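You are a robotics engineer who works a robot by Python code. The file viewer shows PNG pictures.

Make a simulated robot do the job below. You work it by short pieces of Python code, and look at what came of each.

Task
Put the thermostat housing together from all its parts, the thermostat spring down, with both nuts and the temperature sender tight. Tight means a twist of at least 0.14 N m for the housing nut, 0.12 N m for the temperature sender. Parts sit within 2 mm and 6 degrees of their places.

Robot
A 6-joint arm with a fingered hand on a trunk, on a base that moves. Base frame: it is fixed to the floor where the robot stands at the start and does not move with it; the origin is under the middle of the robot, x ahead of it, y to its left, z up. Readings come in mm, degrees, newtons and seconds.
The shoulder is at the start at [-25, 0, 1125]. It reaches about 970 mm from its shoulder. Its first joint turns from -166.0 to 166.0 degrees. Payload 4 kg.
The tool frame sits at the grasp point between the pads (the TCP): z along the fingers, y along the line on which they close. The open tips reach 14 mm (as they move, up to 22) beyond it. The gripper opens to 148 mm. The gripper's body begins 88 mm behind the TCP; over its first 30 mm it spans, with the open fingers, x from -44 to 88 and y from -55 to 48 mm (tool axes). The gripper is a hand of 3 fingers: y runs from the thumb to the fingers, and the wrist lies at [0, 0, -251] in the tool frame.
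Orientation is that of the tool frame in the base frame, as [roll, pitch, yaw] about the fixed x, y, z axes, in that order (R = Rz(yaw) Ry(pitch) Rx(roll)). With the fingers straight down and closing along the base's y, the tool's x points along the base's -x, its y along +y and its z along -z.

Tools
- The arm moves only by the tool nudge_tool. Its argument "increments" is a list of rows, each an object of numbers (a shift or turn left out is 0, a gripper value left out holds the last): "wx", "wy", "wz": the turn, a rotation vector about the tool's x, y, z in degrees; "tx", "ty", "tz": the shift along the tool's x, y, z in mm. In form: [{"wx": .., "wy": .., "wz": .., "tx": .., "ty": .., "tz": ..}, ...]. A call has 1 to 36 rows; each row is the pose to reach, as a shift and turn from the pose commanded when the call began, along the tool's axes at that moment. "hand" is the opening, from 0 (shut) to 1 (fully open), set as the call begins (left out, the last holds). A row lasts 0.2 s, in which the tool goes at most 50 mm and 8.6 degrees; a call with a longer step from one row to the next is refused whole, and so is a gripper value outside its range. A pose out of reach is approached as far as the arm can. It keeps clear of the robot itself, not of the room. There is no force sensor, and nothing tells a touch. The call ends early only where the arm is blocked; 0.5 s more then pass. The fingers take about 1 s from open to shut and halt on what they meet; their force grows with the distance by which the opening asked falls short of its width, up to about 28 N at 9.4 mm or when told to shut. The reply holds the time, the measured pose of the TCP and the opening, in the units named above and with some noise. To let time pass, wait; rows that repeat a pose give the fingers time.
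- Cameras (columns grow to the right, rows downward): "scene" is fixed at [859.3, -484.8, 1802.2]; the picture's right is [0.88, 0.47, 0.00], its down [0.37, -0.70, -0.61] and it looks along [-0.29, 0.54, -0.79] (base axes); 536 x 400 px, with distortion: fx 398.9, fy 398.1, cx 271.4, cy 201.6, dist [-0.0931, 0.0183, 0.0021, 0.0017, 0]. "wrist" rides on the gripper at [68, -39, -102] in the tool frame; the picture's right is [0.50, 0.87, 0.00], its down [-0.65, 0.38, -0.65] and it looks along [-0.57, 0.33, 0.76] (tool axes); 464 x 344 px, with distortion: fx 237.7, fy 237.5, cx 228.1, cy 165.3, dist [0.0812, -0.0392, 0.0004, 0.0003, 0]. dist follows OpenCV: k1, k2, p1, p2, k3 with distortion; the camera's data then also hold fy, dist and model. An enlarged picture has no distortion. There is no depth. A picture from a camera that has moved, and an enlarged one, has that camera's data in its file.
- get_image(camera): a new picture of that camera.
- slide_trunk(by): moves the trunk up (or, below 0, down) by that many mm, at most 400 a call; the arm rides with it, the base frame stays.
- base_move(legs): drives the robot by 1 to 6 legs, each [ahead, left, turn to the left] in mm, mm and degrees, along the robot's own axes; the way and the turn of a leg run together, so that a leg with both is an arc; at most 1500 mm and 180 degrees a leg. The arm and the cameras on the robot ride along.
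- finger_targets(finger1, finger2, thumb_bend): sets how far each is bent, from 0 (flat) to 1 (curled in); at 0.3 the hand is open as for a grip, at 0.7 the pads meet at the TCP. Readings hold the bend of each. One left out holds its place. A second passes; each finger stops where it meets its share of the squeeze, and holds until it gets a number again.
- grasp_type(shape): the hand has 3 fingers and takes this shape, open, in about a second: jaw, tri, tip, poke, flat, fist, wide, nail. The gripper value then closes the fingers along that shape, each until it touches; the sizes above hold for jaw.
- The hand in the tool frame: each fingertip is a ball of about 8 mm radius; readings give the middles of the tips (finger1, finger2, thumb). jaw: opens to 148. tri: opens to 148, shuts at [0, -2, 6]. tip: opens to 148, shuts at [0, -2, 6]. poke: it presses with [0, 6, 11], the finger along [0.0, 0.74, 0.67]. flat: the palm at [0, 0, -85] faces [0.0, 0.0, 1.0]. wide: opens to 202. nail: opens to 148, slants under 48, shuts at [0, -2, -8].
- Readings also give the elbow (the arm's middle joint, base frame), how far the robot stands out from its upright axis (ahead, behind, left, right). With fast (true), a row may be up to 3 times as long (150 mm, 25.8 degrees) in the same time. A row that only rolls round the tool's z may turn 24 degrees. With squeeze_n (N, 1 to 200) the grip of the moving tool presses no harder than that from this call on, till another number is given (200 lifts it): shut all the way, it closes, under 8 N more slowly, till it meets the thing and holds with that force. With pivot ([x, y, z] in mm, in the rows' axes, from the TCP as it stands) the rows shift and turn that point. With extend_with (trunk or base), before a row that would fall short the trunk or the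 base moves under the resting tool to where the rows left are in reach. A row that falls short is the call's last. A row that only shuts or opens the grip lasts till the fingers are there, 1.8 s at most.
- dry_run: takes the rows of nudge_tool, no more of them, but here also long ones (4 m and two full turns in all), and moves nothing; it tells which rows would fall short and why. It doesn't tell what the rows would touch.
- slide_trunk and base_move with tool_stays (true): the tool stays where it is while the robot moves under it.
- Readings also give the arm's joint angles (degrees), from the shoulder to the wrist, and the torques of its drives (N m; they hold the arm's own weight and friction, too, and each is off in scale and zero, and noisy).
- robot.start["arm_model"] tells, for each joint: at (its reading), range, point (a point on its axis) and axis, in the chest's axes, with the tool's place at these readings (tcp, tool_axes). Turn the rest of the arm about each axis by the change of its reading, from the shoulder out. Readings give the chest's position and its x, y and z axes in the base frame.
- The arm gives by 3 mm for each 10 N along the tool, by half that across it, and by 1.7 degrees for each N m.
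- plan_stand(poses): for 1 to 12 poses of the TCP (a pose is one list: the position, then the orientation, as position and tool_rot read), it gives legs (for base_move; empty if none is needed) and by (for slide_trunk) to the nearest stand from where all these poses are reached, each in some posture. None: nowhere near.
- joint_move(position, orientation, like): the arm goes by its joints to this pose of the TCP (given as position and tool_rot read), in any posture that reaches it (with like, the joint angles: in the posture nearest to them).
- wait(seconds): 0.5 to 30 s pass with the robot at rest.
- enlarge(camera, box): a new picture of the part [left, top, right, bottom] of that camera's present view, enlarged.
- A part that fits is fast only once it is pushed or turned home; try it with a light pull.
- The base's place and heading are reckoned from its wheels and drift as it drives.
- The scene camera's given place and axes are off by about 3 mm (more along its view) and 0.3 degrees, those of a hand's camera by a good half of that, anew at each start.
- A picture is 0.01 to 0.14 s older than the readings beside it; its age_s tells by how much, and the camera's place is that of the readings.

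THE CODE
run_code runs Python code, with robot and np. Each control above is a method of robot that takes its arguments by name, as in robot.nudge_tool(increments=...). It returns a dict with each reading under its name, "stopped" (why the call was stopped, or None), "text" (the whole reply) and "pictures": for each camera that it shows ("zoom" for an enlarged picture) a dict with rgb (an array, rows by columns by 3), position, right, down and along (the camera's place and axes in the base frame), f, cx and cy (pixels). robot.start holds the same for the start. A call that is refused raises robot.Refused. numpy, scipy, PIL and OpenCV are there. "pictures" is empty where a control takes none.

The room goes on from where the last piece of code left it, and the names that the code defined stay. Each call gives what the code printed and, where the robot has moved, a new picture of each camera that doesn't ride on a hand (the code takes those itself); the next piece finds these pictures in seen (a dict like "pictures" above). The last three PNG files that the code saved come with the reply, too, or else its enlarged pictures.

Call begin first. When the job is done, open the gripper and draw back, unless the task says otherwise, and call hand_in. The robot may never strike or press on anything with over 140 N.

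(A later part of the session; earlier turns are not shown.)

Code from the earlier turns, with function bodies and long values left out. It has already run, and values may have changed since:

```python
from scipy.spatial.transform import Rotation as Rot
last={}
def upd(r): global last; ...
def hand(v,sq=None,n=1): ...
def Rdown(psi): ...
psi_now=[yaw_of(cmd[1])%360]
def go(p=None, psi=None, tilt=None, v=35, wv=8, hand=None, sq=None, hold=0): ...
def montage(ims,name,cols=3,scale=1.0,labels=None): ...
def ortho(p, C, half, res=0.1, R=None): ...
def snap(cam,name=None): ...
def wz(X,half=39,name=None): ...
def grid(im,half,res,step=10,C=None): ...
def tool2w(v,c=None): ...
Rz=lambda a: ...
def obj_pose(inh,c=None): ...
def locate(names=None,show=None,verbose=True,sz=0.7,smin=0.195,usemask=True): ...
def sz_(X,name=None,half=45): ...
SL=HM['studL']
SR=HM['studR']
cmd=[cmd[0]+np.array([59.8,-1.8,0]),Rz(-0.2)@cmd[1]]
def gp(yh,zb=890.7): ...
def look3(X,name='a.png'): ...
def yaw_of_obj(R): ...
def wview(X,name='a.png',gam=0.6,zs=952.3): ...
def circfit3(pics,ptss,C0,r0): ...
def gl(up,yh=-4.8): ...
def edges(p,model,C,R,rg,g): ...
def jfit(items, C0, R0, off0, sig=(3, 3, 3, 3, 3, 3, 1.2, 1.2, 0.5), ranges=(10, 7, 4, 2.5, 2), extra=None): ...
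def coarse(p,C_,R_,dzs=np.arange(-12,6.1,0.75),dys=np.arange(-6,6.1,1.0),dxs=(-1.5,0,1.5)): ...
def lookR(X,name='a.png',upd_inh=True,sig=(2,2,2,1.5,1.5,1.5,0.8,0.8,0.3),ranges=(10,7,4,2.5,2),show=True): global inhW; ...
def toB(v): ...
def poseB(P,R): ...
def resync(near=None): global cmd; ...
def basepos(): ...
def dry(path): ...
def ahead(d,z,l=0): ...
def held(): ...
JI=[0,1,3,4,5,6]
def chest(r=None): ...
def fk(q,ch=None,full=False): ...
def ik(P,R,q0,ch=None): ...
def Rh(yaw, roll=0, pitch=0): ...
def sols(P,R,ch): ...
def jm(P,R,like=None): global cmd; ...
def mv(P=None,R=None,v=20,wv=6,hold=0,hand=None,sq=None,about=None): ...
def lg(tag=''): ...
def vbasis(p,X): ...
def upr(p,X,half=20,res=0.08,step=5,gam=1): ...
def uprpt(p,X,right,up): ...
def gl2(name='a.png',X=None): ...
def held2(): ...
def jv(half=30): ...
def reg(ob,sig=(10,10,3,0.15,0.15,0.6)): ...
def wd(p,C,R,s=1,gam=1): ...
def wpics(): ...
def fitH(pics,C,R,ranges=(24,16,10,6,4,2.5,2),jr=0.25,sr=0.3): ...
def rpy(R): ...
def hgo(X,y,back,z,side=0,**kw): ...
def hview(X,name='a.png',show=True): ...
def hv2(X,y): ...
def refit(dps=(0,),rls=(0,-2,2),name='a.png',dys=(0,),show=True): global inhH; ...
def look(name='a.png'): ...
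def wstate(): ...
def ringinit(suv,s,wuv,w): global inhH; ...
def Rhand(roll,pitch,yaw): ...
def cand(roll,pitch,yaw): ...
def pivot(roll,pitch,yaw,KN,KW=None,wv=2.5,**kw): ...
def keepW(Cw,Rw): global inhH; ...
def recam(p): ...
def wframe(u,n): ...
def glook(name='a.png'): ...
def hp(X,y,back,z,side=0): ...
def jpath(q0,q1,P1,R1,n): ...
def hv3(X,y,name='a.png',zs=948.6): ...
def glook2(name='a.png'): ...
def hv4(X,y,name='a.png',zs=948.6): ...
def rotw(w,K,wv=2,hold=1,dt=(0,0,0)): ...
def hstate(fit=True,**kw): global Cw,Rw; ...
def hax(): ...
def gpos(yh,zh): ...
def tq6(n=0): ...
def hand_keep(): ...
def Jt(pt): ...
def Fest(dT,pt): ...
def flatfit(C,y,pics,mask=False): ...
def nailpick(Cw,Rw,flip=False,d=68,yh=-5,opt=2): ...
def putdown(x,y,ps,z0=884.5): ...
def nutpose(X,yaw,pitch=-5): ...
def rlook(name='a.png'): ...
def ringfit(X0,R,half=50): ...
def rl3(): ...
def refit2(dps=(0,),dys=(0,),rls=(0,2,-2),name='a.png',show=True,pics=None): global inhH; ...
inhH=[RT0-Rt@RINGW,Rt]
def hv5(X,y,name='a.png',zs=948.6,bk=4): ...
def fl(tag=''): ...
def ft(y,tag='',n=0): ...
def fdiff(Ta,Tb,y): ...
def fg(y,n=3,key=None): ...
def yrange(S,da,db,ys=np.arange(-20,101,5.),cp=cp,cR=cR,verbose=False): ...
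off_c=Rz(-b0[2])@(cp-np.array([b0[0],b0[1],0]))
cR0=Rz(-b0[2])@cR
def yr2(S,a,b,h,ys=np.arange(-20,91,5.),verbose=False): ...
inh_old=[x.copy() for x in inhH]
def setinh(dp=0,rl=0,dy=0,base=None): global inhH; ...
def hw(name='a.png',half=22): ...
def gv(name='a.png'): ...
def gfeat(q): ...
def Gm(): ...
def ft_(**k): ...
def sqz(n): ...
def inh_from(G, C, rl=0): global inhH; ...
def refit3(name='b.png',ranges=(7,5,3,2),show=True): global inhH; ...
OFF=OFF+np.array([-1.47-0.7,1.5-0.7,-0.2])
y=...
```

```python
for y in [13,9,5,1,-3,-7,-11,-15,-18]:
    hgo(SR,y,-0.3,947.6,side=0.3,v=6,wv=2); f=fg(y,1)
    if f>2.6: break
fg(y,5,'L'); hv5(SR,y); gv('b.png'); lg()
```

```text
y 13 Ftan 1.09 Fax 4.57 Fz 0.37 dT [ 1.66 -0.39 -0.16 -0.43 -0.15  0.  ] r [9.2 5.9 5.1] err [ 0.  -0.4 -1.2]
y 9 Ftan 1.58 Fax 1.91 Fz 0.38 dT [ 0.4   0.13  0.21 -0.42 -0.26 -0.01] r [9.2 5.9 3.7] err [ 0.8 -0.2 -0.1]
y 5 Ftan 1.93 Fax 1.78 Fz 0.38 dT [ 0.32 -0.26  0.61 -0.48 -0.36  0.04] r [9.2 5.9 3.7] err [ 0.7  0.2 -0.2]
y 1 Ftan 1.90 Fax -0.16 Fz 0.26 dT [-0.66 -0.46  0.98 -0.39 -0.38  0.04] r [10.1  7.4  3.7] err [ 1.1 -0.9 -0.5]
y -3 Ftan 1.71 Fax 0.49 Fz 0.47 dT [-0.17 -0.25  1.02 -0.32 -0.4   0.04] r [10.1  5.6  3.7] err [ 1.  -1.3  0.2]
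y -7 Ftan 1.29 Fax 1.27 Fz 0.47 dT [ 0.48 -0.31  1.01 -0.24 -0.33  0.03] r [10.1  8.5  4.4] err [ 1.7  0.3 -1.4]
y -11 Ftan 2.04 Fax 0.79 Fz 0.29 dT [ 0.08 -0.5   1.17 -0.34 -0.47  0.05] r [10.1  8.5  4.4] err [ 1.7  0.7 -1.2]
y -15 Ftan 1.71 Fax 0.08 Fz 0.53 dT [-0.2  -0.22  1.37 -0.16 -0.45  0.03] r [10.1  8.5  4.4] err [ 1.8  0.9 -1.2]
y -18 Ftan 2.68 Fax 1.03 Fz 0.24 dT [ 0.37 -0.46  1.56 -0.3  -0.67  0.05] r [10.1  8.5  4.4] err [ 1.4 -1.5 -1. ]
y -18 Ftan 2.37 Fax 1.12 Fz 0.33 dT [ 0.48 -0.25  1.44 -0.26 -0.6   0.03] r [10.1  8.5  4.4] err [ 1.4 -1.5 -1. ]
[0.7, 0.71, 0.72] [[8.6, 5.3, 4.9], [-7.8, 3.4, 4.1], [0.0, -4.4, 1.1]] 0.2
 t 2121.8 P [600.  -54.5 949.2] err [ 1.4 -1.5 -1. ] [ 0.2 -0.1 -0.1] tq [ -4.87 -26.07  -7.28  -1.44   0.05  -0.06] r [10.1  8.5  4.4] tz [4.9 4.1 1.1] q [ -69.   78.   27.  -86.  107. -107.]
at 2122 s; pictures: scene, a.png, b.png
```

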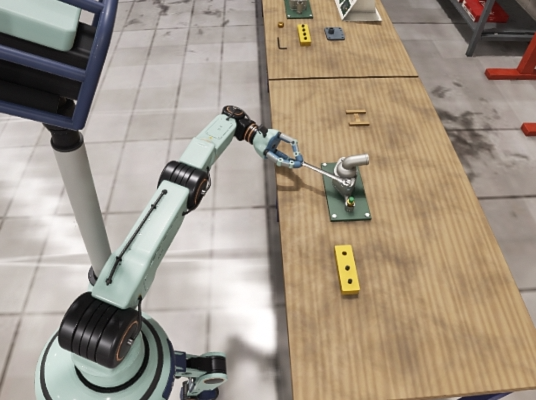

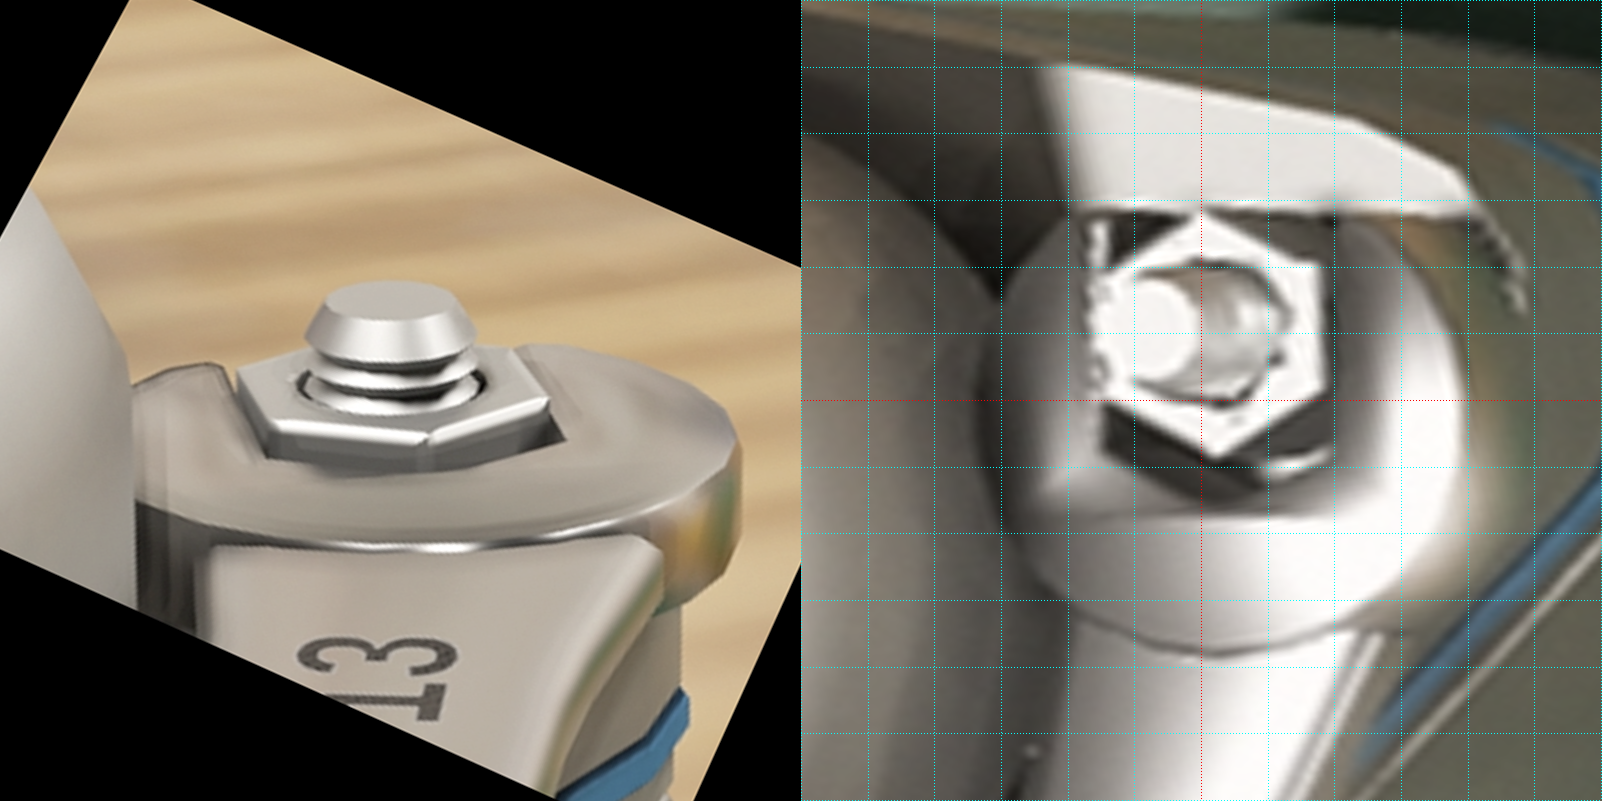

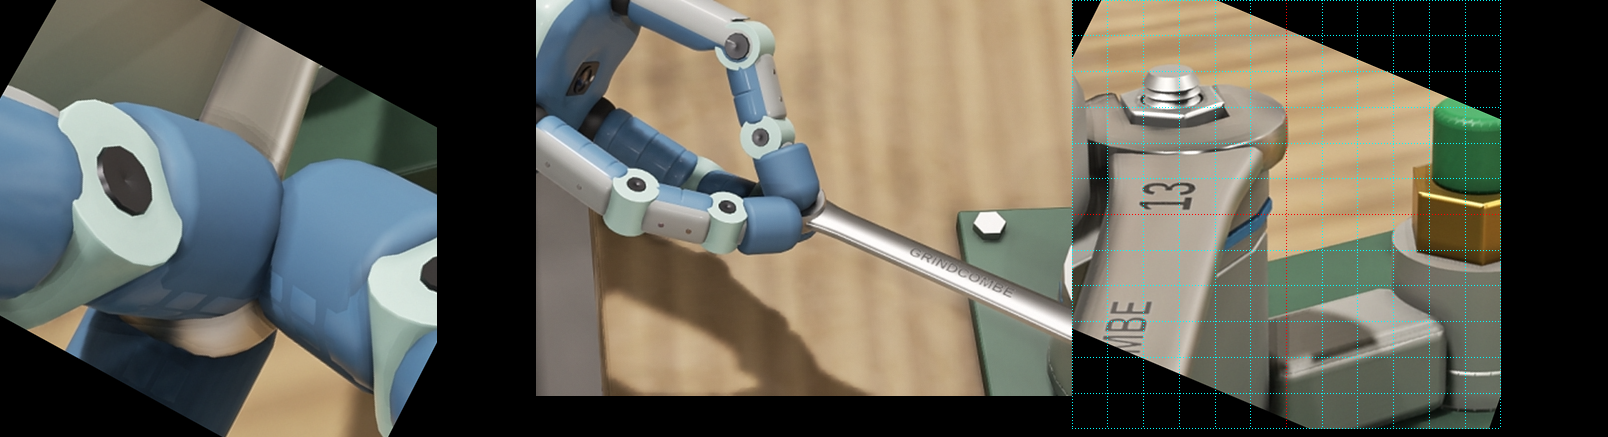

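```python
hgo(SR,-15,0.5,947.7,side=0.3,v=5,wv=1.5); fg(-15,4,'U'); hv5(SR,-15,'c.png')
hgo(SR,-14.8,10,947.9,side=0.3,v=2.5); fg(-14.8,0,'x'); hgo(SR,-14.8,24,948.5,side=0.3,v=5);  hgo(SR,-14.8,32,955,side=0.3,v=4); fg(-14.8,3,'F'); p,s=hw('b.png',half=26); gv()
```

```text
y -15 Ftan 0.24 Fax 0.06 Fz 0.52 dT [ 0.02  0.35  1.21  0.01 -0.11 -0.01] r [7.9 9.4 4. ] err [ 1.1  0.5 -0. ]
y -14.8 Ftan 0.10 Fax -1.99 Fz 0.57 dT [-1.31 -0.02  1.73  0.12 -0.09  0.04] r [7.9 9.4 4. ] err [ 3.  -0.1 -0.9]
y -14.8 Ftan 0.42 Fax -0.05 Fz 0.66 dT [-0.08 -0.09  1.59  0.03 -0.18  0.02] r [ 9.1 15.1  0.4] err [ 3.  -0.3 -1.3]
[0.7, 0.69, 0.73] [[8.0, 4.4, 5.1], [-13.8, -6.2, 4.8], [-0.4, 0.0, -1.1]] 0.2
at 2129 s; pictures: scene, c.png, b.png, a.png
```

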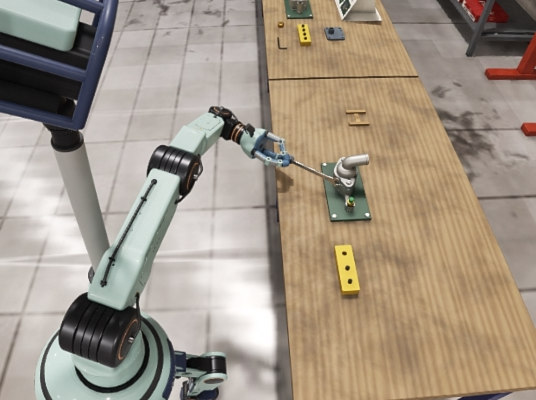

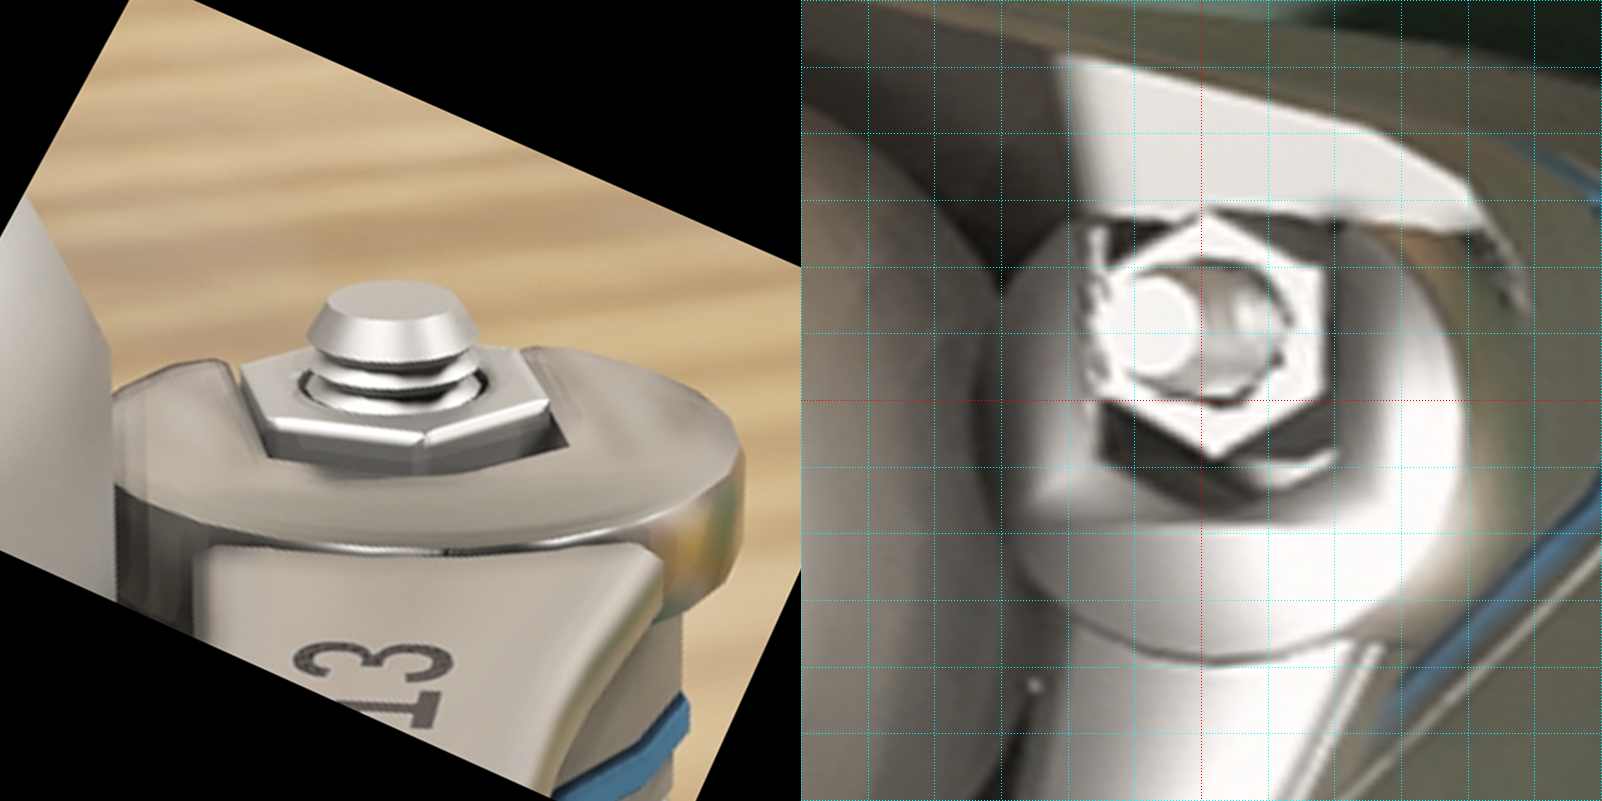

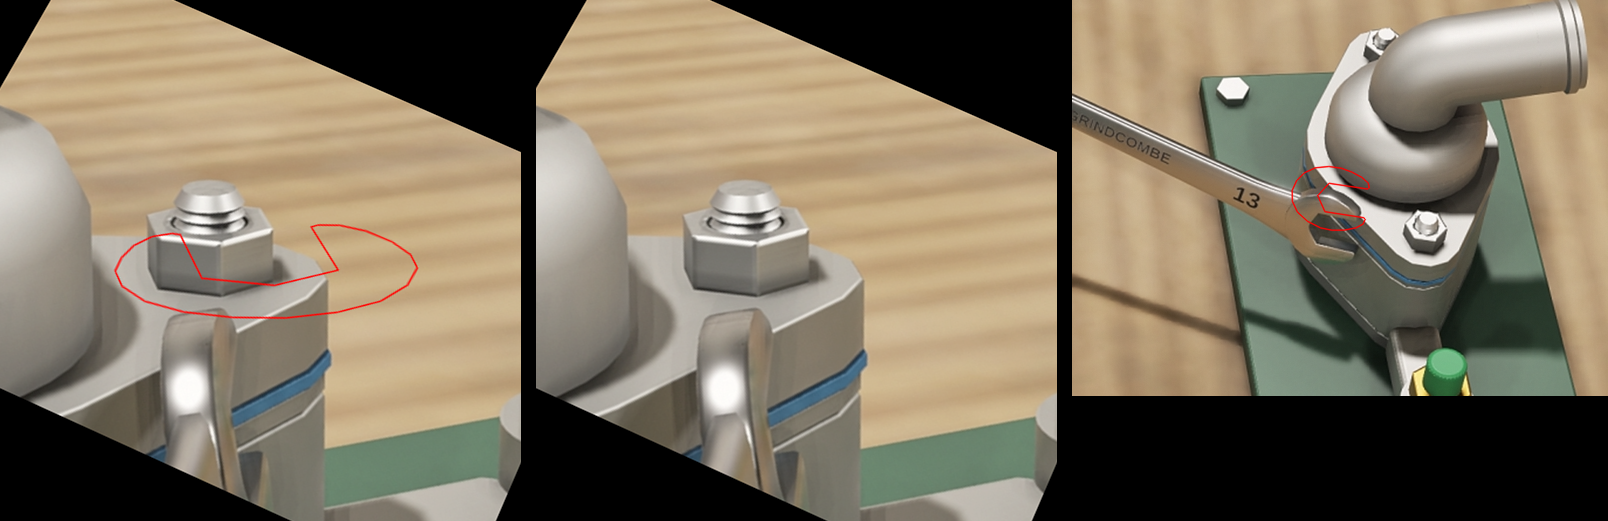

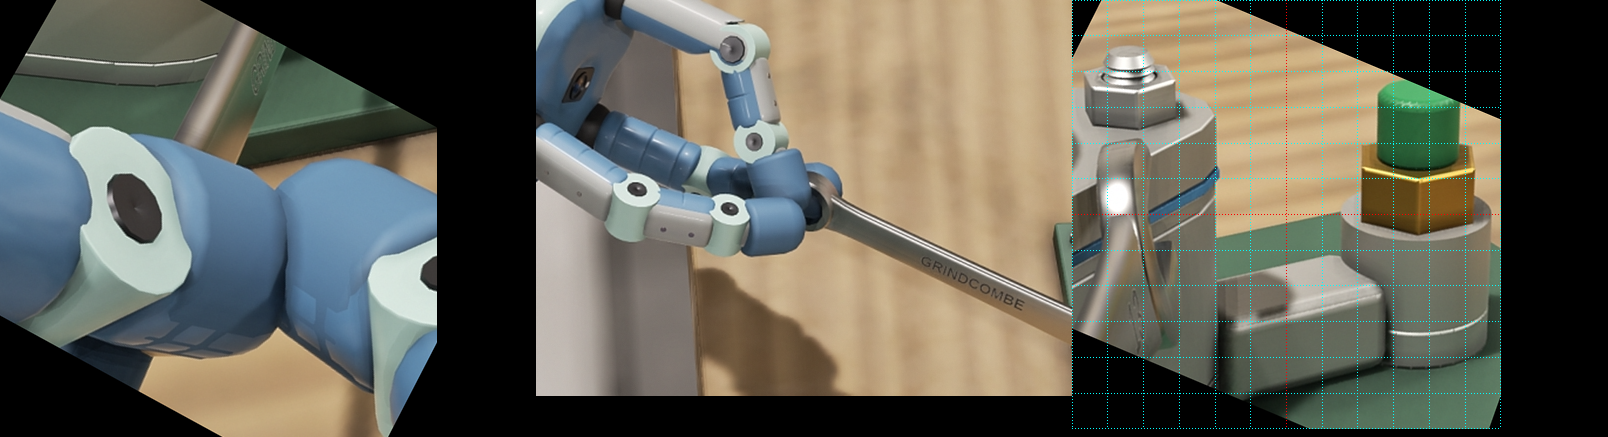

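```python
i_bak=[x.copy() for x in inhH]
inhH[0]=inhH[0]+np.array([-1.5,-1.0,2.0]); setinh(4.5,0,1.2); setinh(0,76,0)
C,R=obj_pose(inhH); p=wz(C,40); s=sz_(C-OFF-20*R[:,0],None,33); X=tool2w([0,0,6]); s2=sz_(X-OFF,None,33)
montage([wd(p,C,R),wd(s,C-OFF,R),wd(s2,C-OFF,R)],'a.png',3); print(C,rpy(R),X)
```

```text
[-14.8 -20.2 158.7] [  1.18   4.34 -13.55]
[-15.1 -22.3 158.4] [ 75.89  -9.67 -24.66]
[ 707.37 -125.81  943.71] [ 75.89  -9.67 -24.66] [569.05 -57.37 955.87]
at 2129 s; pictures: a.png
```

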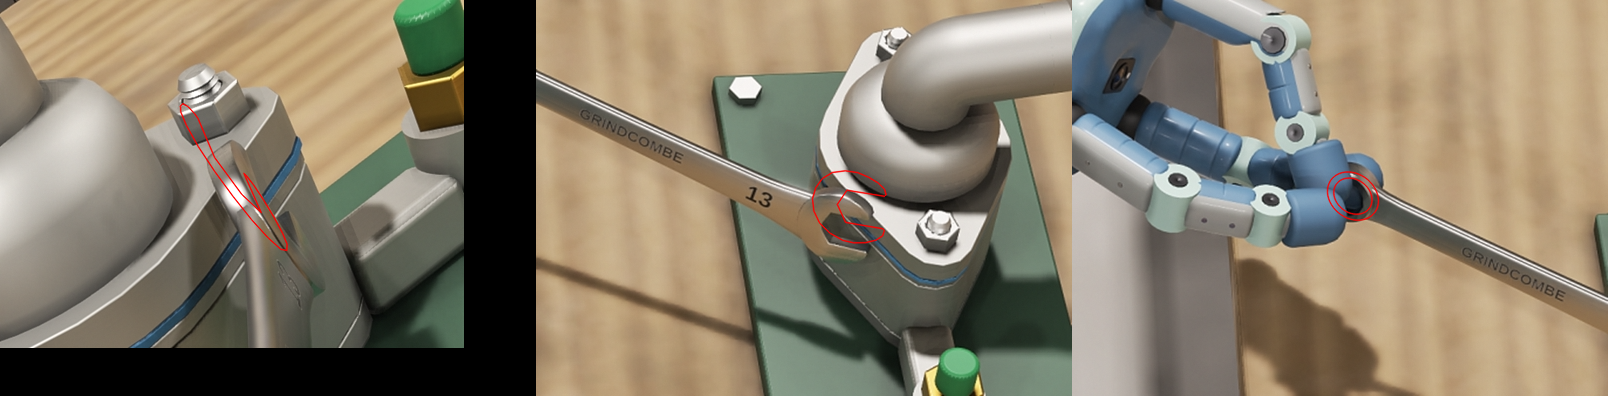

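```python
def tv(name='a.png'):
    X=tool2w([0,0,6]); s2=sz_(tool2w([-8,-10,85])-OFF,None,50); s=sz_(X-OFF,None,33); w=wz(tool2w([-8,-10,120]),70)
    print(last['bend'],last['fingertips']); montage([s2,s,w],name,3)
mv(cmd[0]+np.array([0.5,-0.3,-24]),v=4); lg(); tv()
```

```text
t 2131.3 P [564.7 -54.2 932.6] err [ 1.2  0.9 -0.9] [ 0.  -0.  -0.4] tq [ -5.77 -25.5   -6.32  -1.08   0.63  -0.05] r [ 9.1 19.8  0.4] tz [ 5.1  2.9 -1.1] q [-71.  73.  43. -83. 106. -97.]
[0.7, 0.71, 0.73] [[8.0, 4.4, 5.1], [-14.7, -13.3, 2.9], [-0.4, 0.0, -1.1]]
at 2131 s; pictures: scene, a.png
```

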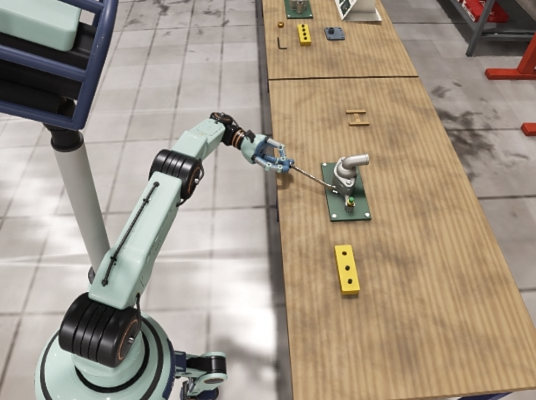

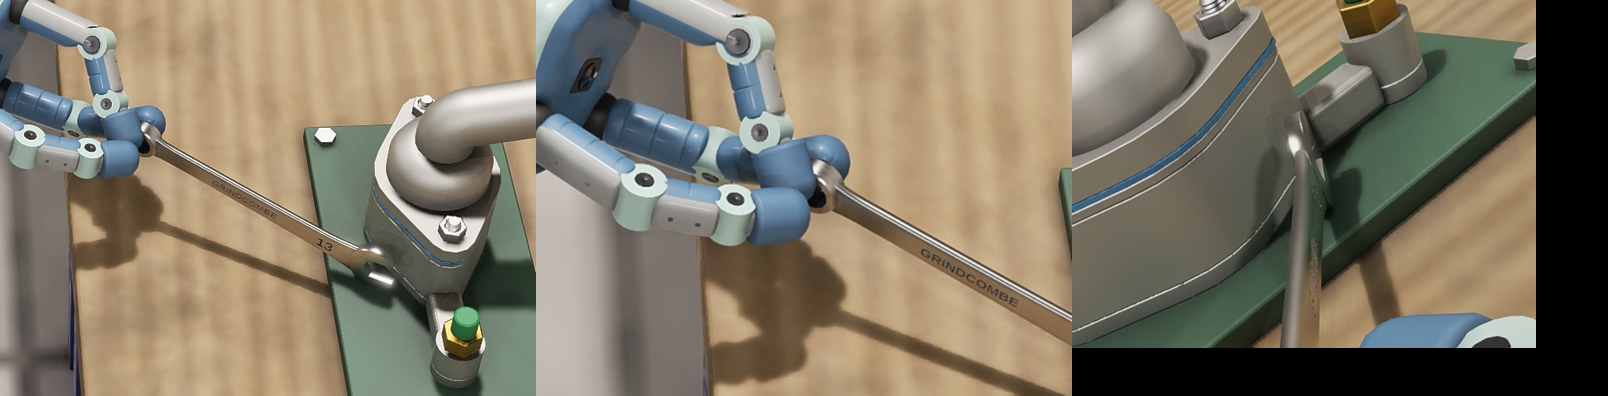

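```python
mv([552,-62,916],v=5); mv([537,-72,903],v=5); lg(); tv('b.png')
mv([515,-88,899],v=6); lg(); tv()
```

```text
t 2134.3 P [537. -72. 903.] err [1.2 0.5 0.2] [ 0.2  0.1 -0.2] tq [ -4.89 -23.88  -5.6   -0.54   0.57  -0.09] r [ 9.1 21.8  0.4] tz [ 5.1 -0.5 -1.1] q [-73.  70.  54. -80. 106. -87.]
[0.7, 0.73, 0.73] [[8.0, 4.4, 5.1], [-12.8, -17.6, -0.5], [-0.4, 0.0, -1.1]]
 t 2135.7 P [515. -88. 899.] err [ 1.7  1.3 -0.5] [-0.1  0.  -0.2] tq [ -5.09 -24.47  -5.58  -0.78   0.87  -0.01] r [ 9.1 21.8  0.4] tz [ 5.1  1.4 -1.1] q [-74.  67.  62. -78. 106. -82.]
[0.7, 0.72, 0.73] [[8.0, 4.4, 5.1], [-14.0, -16.7, 1.4], [-0.4, 0.0, -1.1]]
at 2136 s; pictures: scene, b.png, a.png
```

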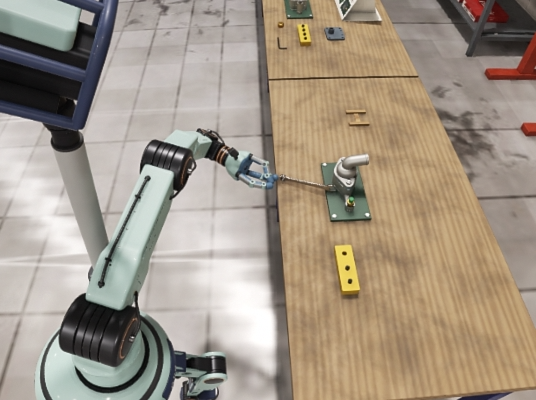

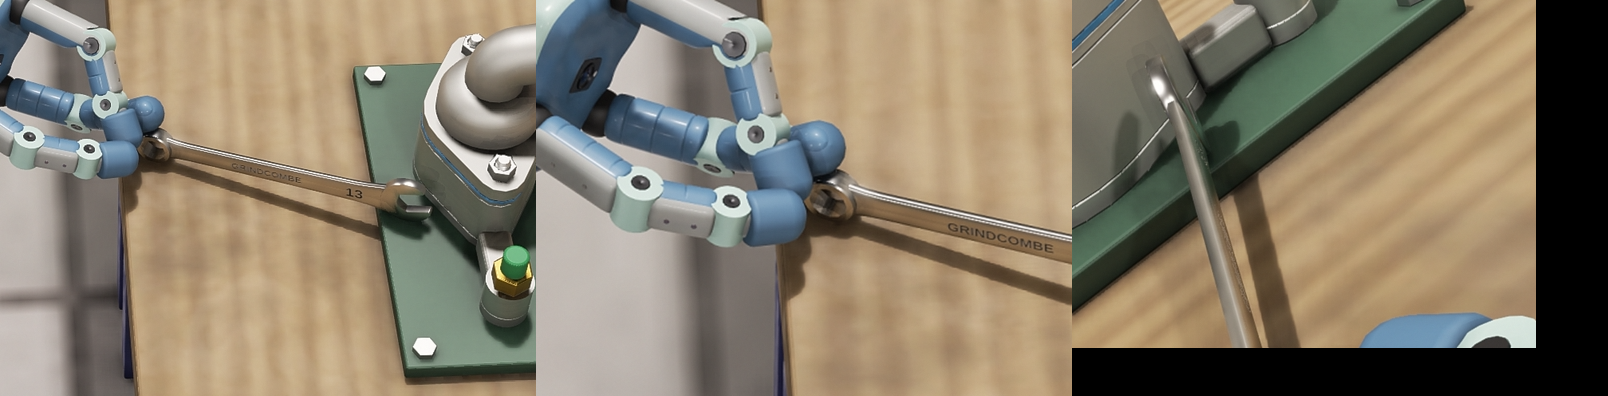

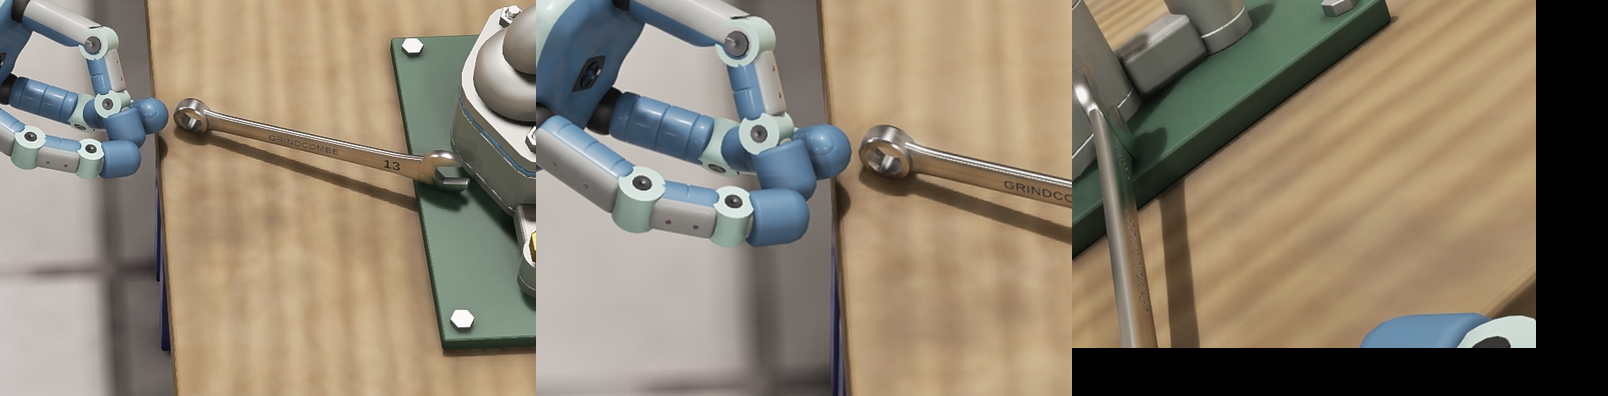

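```python
mv(cmd[0]+np.array([-25,10,25]),v=10); hand(0.2,sq=20,n=3); print(last['shape'],last['fingertips'])
X=np.array([625,-100,890.]); s=sz_(X,None,60); montage([grid(ortho(s,X,100,0.25,np.eye(3)),100,0.25,10)],'a.png',1)
```

```text
jaw [[18.7, 11.3, 5.5], [-18.7, 10.4, 6.1], [-0.3, -23.2, 5.3]]
at 2138 s; pictures: scene, a.png
```

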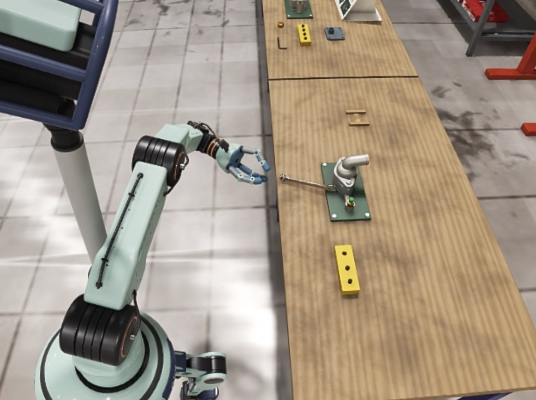

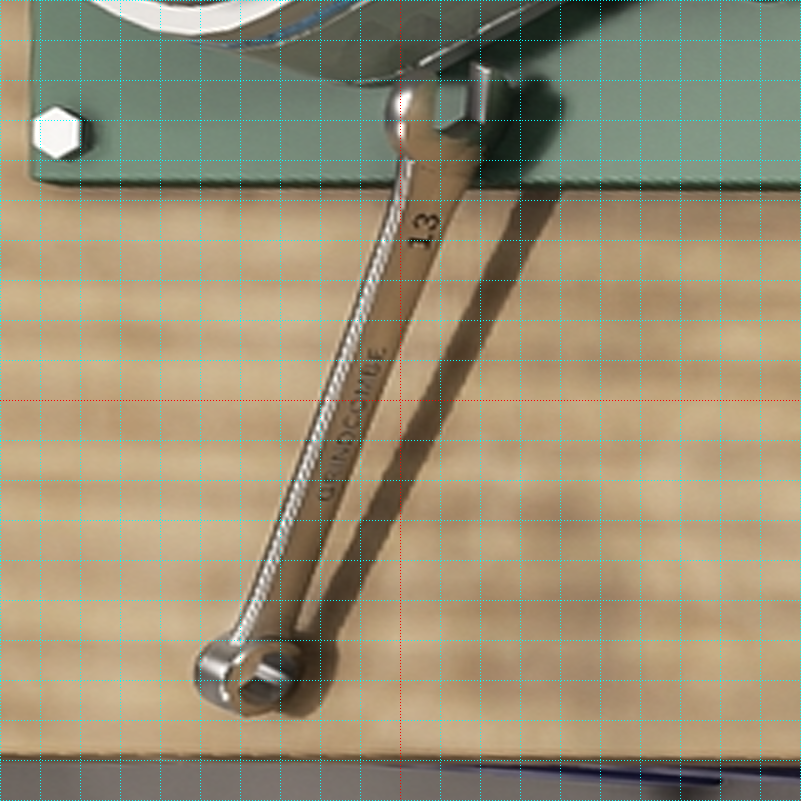

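```python
inhH=[x.copy() for x in inh_old]; OFF=np.array([-1.8,-1.0,-0.3])
def okpose(P,R,a,b,h):
    ch=(np.array([a,b,0])+Rz(h)@off_c,Rz(h)@cR0); W=P-251*R[:,2]; br=np.degrees(np.arctan2(W[1]-ch[0][1],W[0]-ch[0][0]))
    q2,e=ik(P,R,[-(br-h),40,0,100,-125,65,-40.],ch)
    return (e<0.5 and -161<q2[4]<161 and 35<q2[3]<143 and 20<abs(q2[5])<112 and abs(q2[6])<168 and -80<q2[1]<115), q2[JI].round(0)
for a in (-20,40,100,160):
    print(a,[(b,yr2(SL,a,b,0,ys=np.arange(-70,31,5.)),[int(okpose(np.array([495,bb,878.]),Rh(-20),a,b,0)[0]) for bb in (-60,0,60)]) for b in (-300,-200,-120,-40)])
```

```text
-20 [(-300, (-25, 20), [1, 1, 1]), (-200, (-35, 15), [1, 1, 1]), (-120, (-40, 5), [1, 1, 1]), (-40, (-45, 0), [1, 1, 1])]
40 [(-300, (-30, 20), [1, 1, 1]), (-200, (-40, 15), [1, 1, 1]), (-120, (-45, 10), [1, 1, 1]), (-40, (-55, 0), [1, 1, 1])]
100 [(-300, (-35, 25), [1, 1, 1]), (-200, (-45, 15), [1, 1, 1]), (-120, (-55, 5), [0, 1, 1]), (-40, (-60, -5), [0, 0, 1])]
160 [(-300, (-40, 15), [1, 1, 1]), (-200, (-50, 5), [1, 1, 1]), (-120, (-55, -5), [0, 0, 1]), (-40, (-65, -15), [0, 0, 0])]
at 2138 s; pictures: none, as the robot has not moved
```

```python
mv([500,-70,1010],v=25); psi_now[0]=156.8
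Rv=Rdown(156.8); ch=chest(); q=np.array(last['joint angles']); R0=cmd[1]; w=Rot.from_matrix(Rv@R0.T).as_rotvec(degrees=True); print(w)
for k in range(0,11,2):
    Rk=Rot.from_rotvec(w*k/10,degrees=True).as_matrix()@R0; q,e=ik(np.array([500+4*k,-70,1010]),Rk,q); print(k,q[JI].round(0),round(e,1))
```

```text
[ 95.48  -6.8  -92.69]
0 [-78.  59.  61. -79. 110. -91.] 0.0
2 [-74.  68.  32. -69. 119. -87.] 0.0
4 [-71.  72.  12. -57. 124. -75.] 13.3
6 [-66.  67.  12. -38. 121. -52.] 14.0
8 [-61.  71.  -5. -24. 123. -35.] 0.0
10 [-56.  81. -34. -11. 127. -18.] 0.0
at 2139 s; pictures: scene
```

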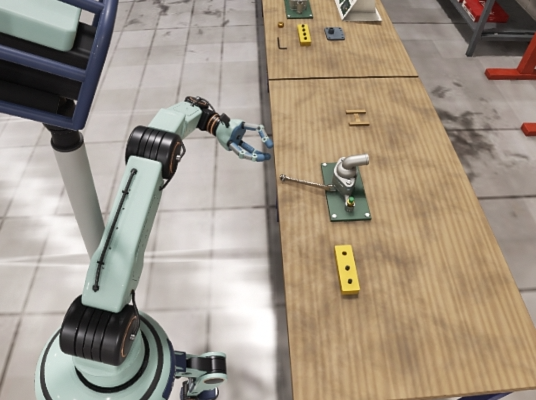

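```python
mv([520,-60,990],Rh(-15,-10,20),v=25,wv=6); lg()
b=basepos(); r=upd(robot.base_move(legs=[[95-b[0],-185-b[1],0]],tool_stays=True)); print(basepos()); lg(); resync(); psi_now[0]=156.8
q=np.array(last['joint angles']); R0=cmd[1]; w=Rot.from_matrix(Rv@R0.T).as_rotvec(degrees=True); P0=cmd[0].copy(); P1=np.array([553,-60,950.])
for k in range(0,11,2):
    Rk=Rot.from_rotvec(w*k/10,degrees=True).as_matrix()@R0; q,e=ik(P0+(P1-P0)*k/10,Rk,q); print(k,q[JI].round(0),round(e,1))
```

```text
t 2140.9 P [520. -60. 990.] err [ 3.1 -0.7 -0.7] [ 0.   0.2 -0.1] tq [ -4.59 -21.27  -6.15  -0.87   0.63  -0.08] r [21.8 22.7 23.2] tz [5.5 6.2 5.3] q [-77.  44.  84. -81.  85. -59.]
[  97.15 -179.57    0.  ]
 t 2149.3 P [520. -60. 990.] err [4.4 3.4 0.2] [0.1 0.3 0.1] tq [ -2.63 -11.29  -4.41  -0.43   1.06  -0.11] r [21.8 22.7 23.2] tz [5.5 6.2 5.3] q [ -39.    9.  143. -119.   65.  -32.]
0 [ -39.    9.  143. -118.   65.  -32.] 0.0
2 [-41.  10. 131. -94.  58. -34.] 0.0
4 [-37.  11. 120. -70.  55. -39.] 0.0
6 [-31.  12. 110. -47.  54. -44.] 0.0
8 [-24.  14. 102. -25.  55. -48.] 0.0
10 [-15.  16.  98.  -3.  56. -50.] 0.0
at 2149 s; pictures: scene
```

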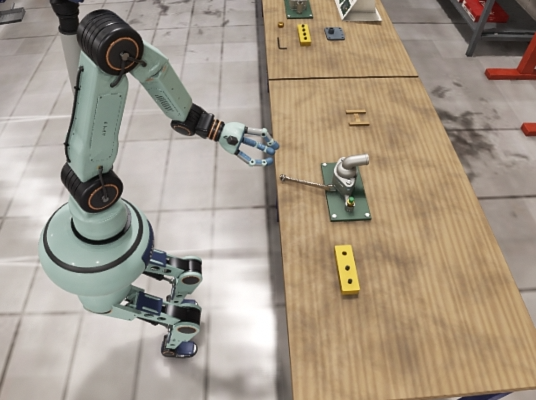

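```python
mv([553,-60,960],Rv,v=20,wv=7,hold=1); psi_now[0]=156.8; lg()
w=wz(np.array([555,-61,890.]),120); montage([snap('wrist') if False else w],'a.png',1,1.6)
```

```text
t 2154.0 P [553. -60. 960.] err [-1.4 -0.4 -1.3] [-0.3  0.  -0.1] tq [ -1.54 -16.92  -6.37  -0.16   0.01  -0.08] r [21.8 21.7 23.2] tz [5.5 5.8 5.3] q [-15.  15.  98.  -4.  57. -50.]
at 2154 s; pictures: scene, a.png
```

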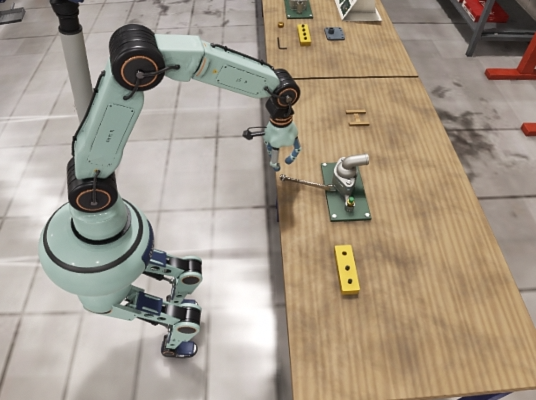

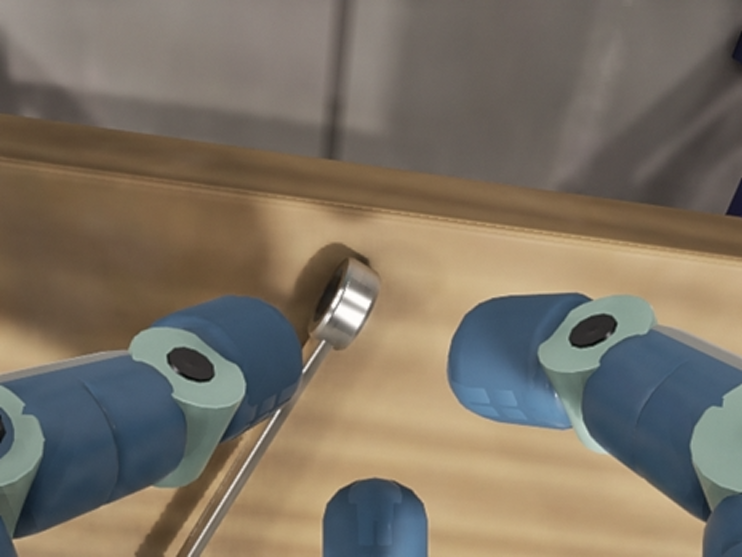

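```python
X=np.array([555,-61.3,890.]); w=wz(X,60); s=sz_(X,None,33)
montage([grid(ortho(w,X,30,0.1,np.eye(3)),30,0.1,5),grid(ortho(s,X,30,0.1,np.eye(3)),30,0.1,5)],'a.png',2); print(w['position'])
d=locate(show='b.png')
```

```text
[ 475.64  -69.5  1061.97]
   bNR [0. 0. 0.] 0 False
   bFR [-0.07 -3.13  0.  ] -156.38 False
   bNL [0. 0. 0.] 0 False
   bFL [-1.83 -4.11  0.  ] -148.08 False
no landmarks
at 2154 s; pictures: a.png, b.png
```

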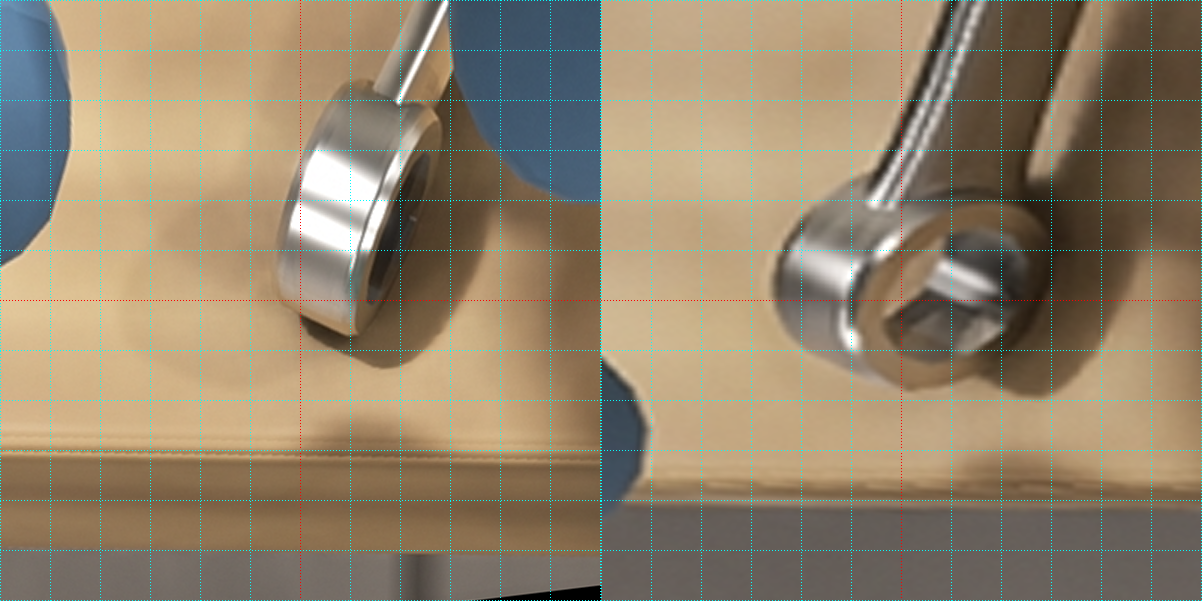

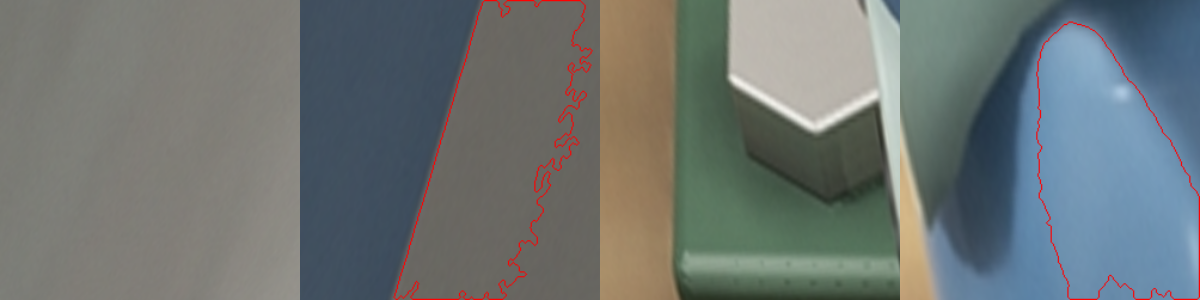

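```python
OFF=np.array([7.2,-4.7,-0.3]); hand(0.27,n=2)
go([565.4,-65.3,915],156.8,v=15); go([565.4,-65.3,896.5],156.8,v=6,hold=1); lg()
X=np.array([564.6,-67.1,890]); montage([wz(X,50),sz_(X-OFF,None,33)],'a.png',2,1.3)
```

```text
t 2157.3 P [565.4 -65.3 896.5] err [-1.4 -1.   0.1] [-0.3  0.1 -0. ] tq [ -1.84 -17.48  -5.81  -0.23  -0.04  -0.02] r [27.6 28.  27.9] tz [6.  6.8 5.9] q [-14.  22.  99.  -4.  50. -51.]
at 2157 s; pictures: scene, a.png
```

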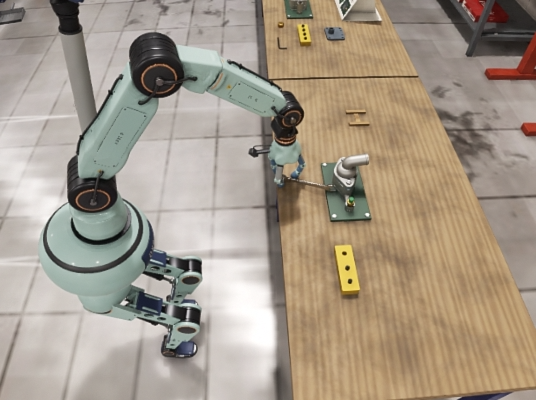

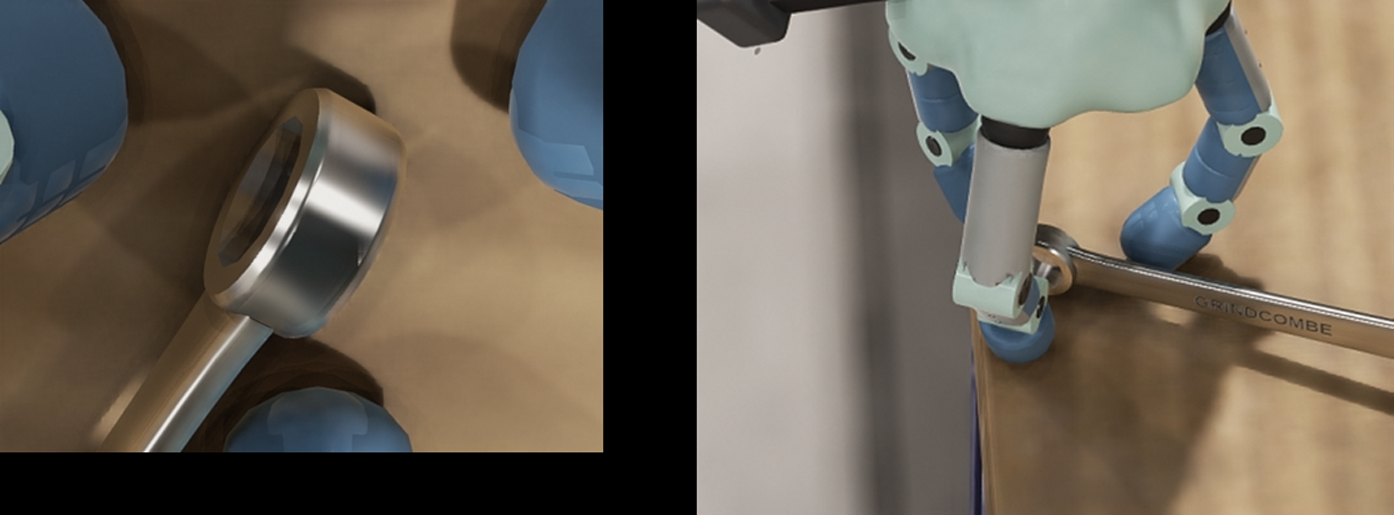

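```python
hand(0.01,sq=7,n=6); print(last['bend'],last['fingertips']); montage([wz(X,50),sz_(X-OFF,None,33)],'a.png',2,1.3)
```

```text
[0.7, 0.69, 0.68] [[7.3, 5.7, 4.4], [-8.9, 6.2, 5.3], [0.3, -11.4, 6.5]]
at 2160 s; pictures: scene, a.png
```

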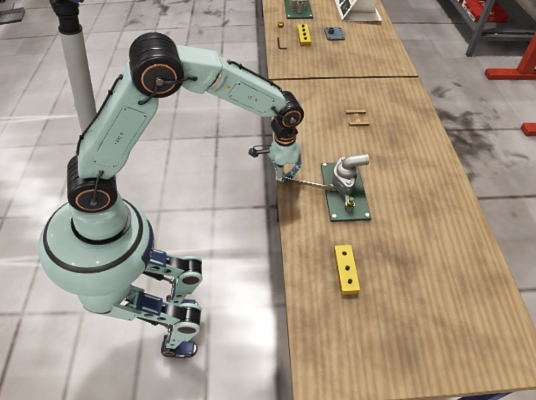

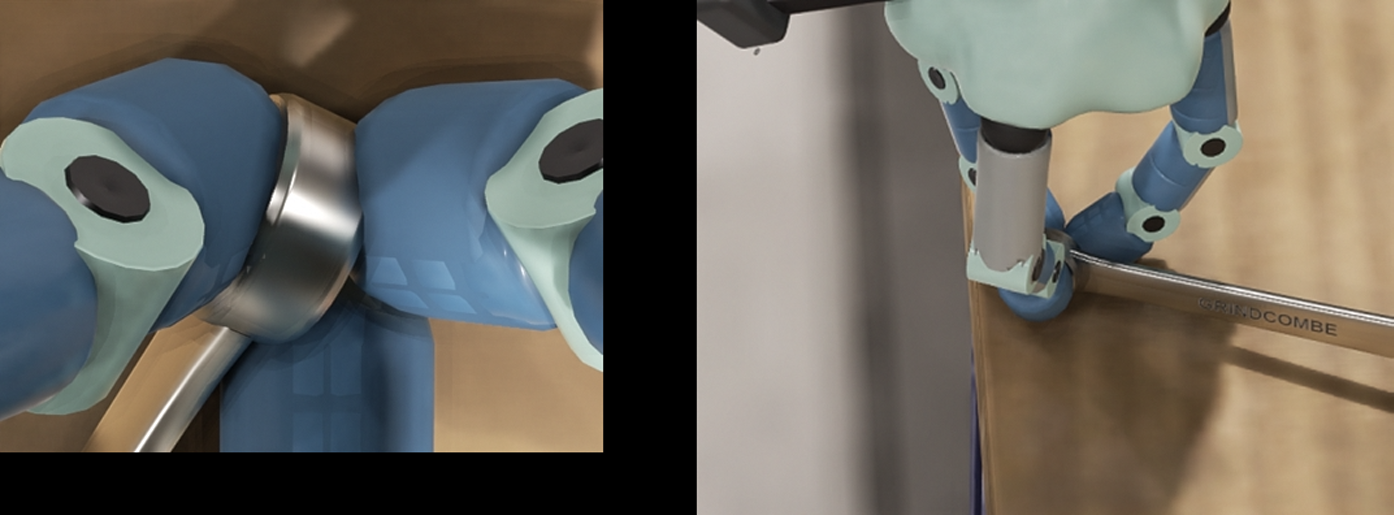

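```python
t=Rz(-23.2)[:,0]; P=cmd[0]+np.array([0,0,1.0]); mv(P,v=2); mv(P-30*t,v=4); print(last['fingertips']); mv(P-67*t,v=7); lg()
X=tool2w([0,-2,6]); s=sz_(X-OFF+60*t,None,55); montage([wz(X,50),s],'a.png',2,1.3)
```

```text
[[6.2, 5.5, 5.0], [-8.8, 5.9, 4.5], [0.3, -11.4, 6.5]]
 t 2163.4 P [503.8 -38.9 897.5] err [-1.2 -0.3 -0.1] [-0.3  0.  -0. ] tq [ -1.46 -15.29  -6.16  -0.11   0.15  -0.12] r [ 8.1 10.9 11.4] tz [3.4 3.8 6.5] q [-19.  15. 110.  -5.  45. -44.]
at 2163 s; pictures: scene, a.png
```

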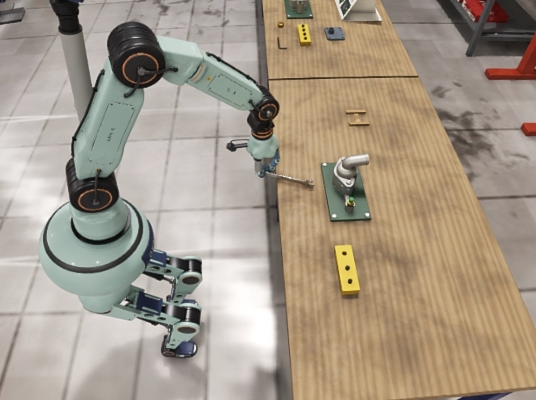

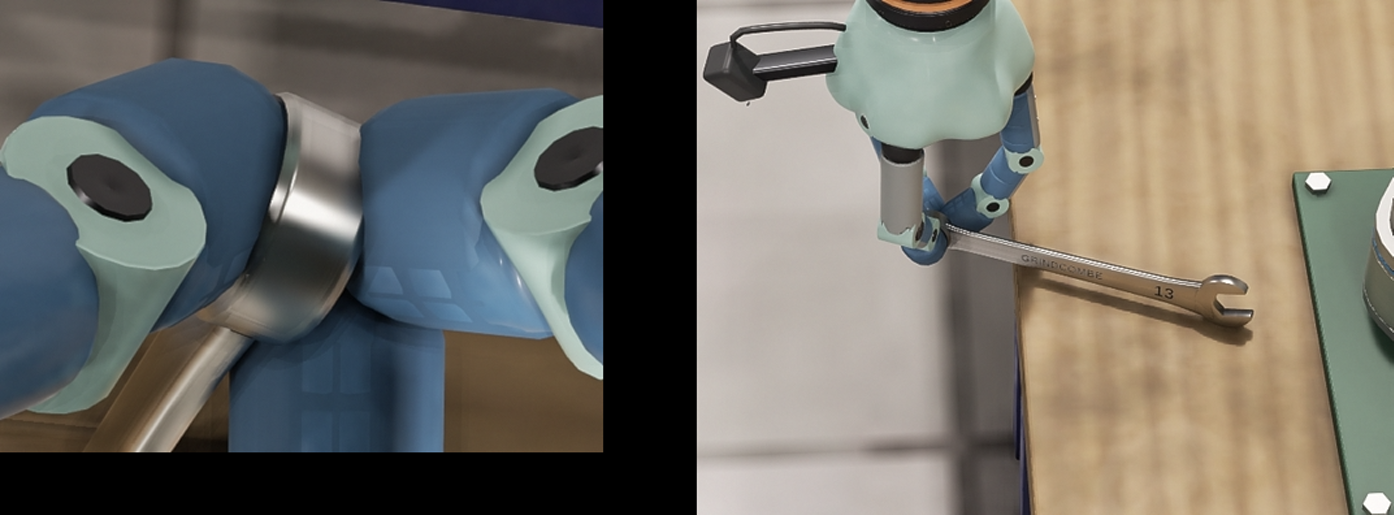

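```python
X=tool2w([0,-2,6]); Q=Rot.from_rotvec(-45*t,degrees=True).as_matrix(); R1=Q@cmd[1]
X1=X-2*t+np.array([0,0,-4.5]); mv(X1-R1@np.array([0,-2,6.]),R1,about=[0,-2,6],wv=5,hold=1); lg()
s=sz_(X-OFF+60*t,None,55); w=wz(X1,50)
hand(0.12,n=3); print(last['fingertips']); s2=sz_(X-OFF+60*t,None,55)
montage([w,s,wz(X1,50),s2],'a.png',2,1.2)
```

```text
t 2165.6 P [503.4 -34.8 889.8] err [-1.9  0.6 -0.3] [ 0.2  0.  -0.2] tq [ -3.05 -21.35  -5.78  -0.54   0.9   -0.03] r [ 8.1 10.9  9.8] tz [3.4 3.8 5.3] q [-32.  40.  81. -28.  91. -23.]
[[15.5, 8.3, 5.4], [-13.6, 8.1, 6.1], [0.5, -17.0, 6.1]]
at 2167 s; pictures: scene, a.png
```

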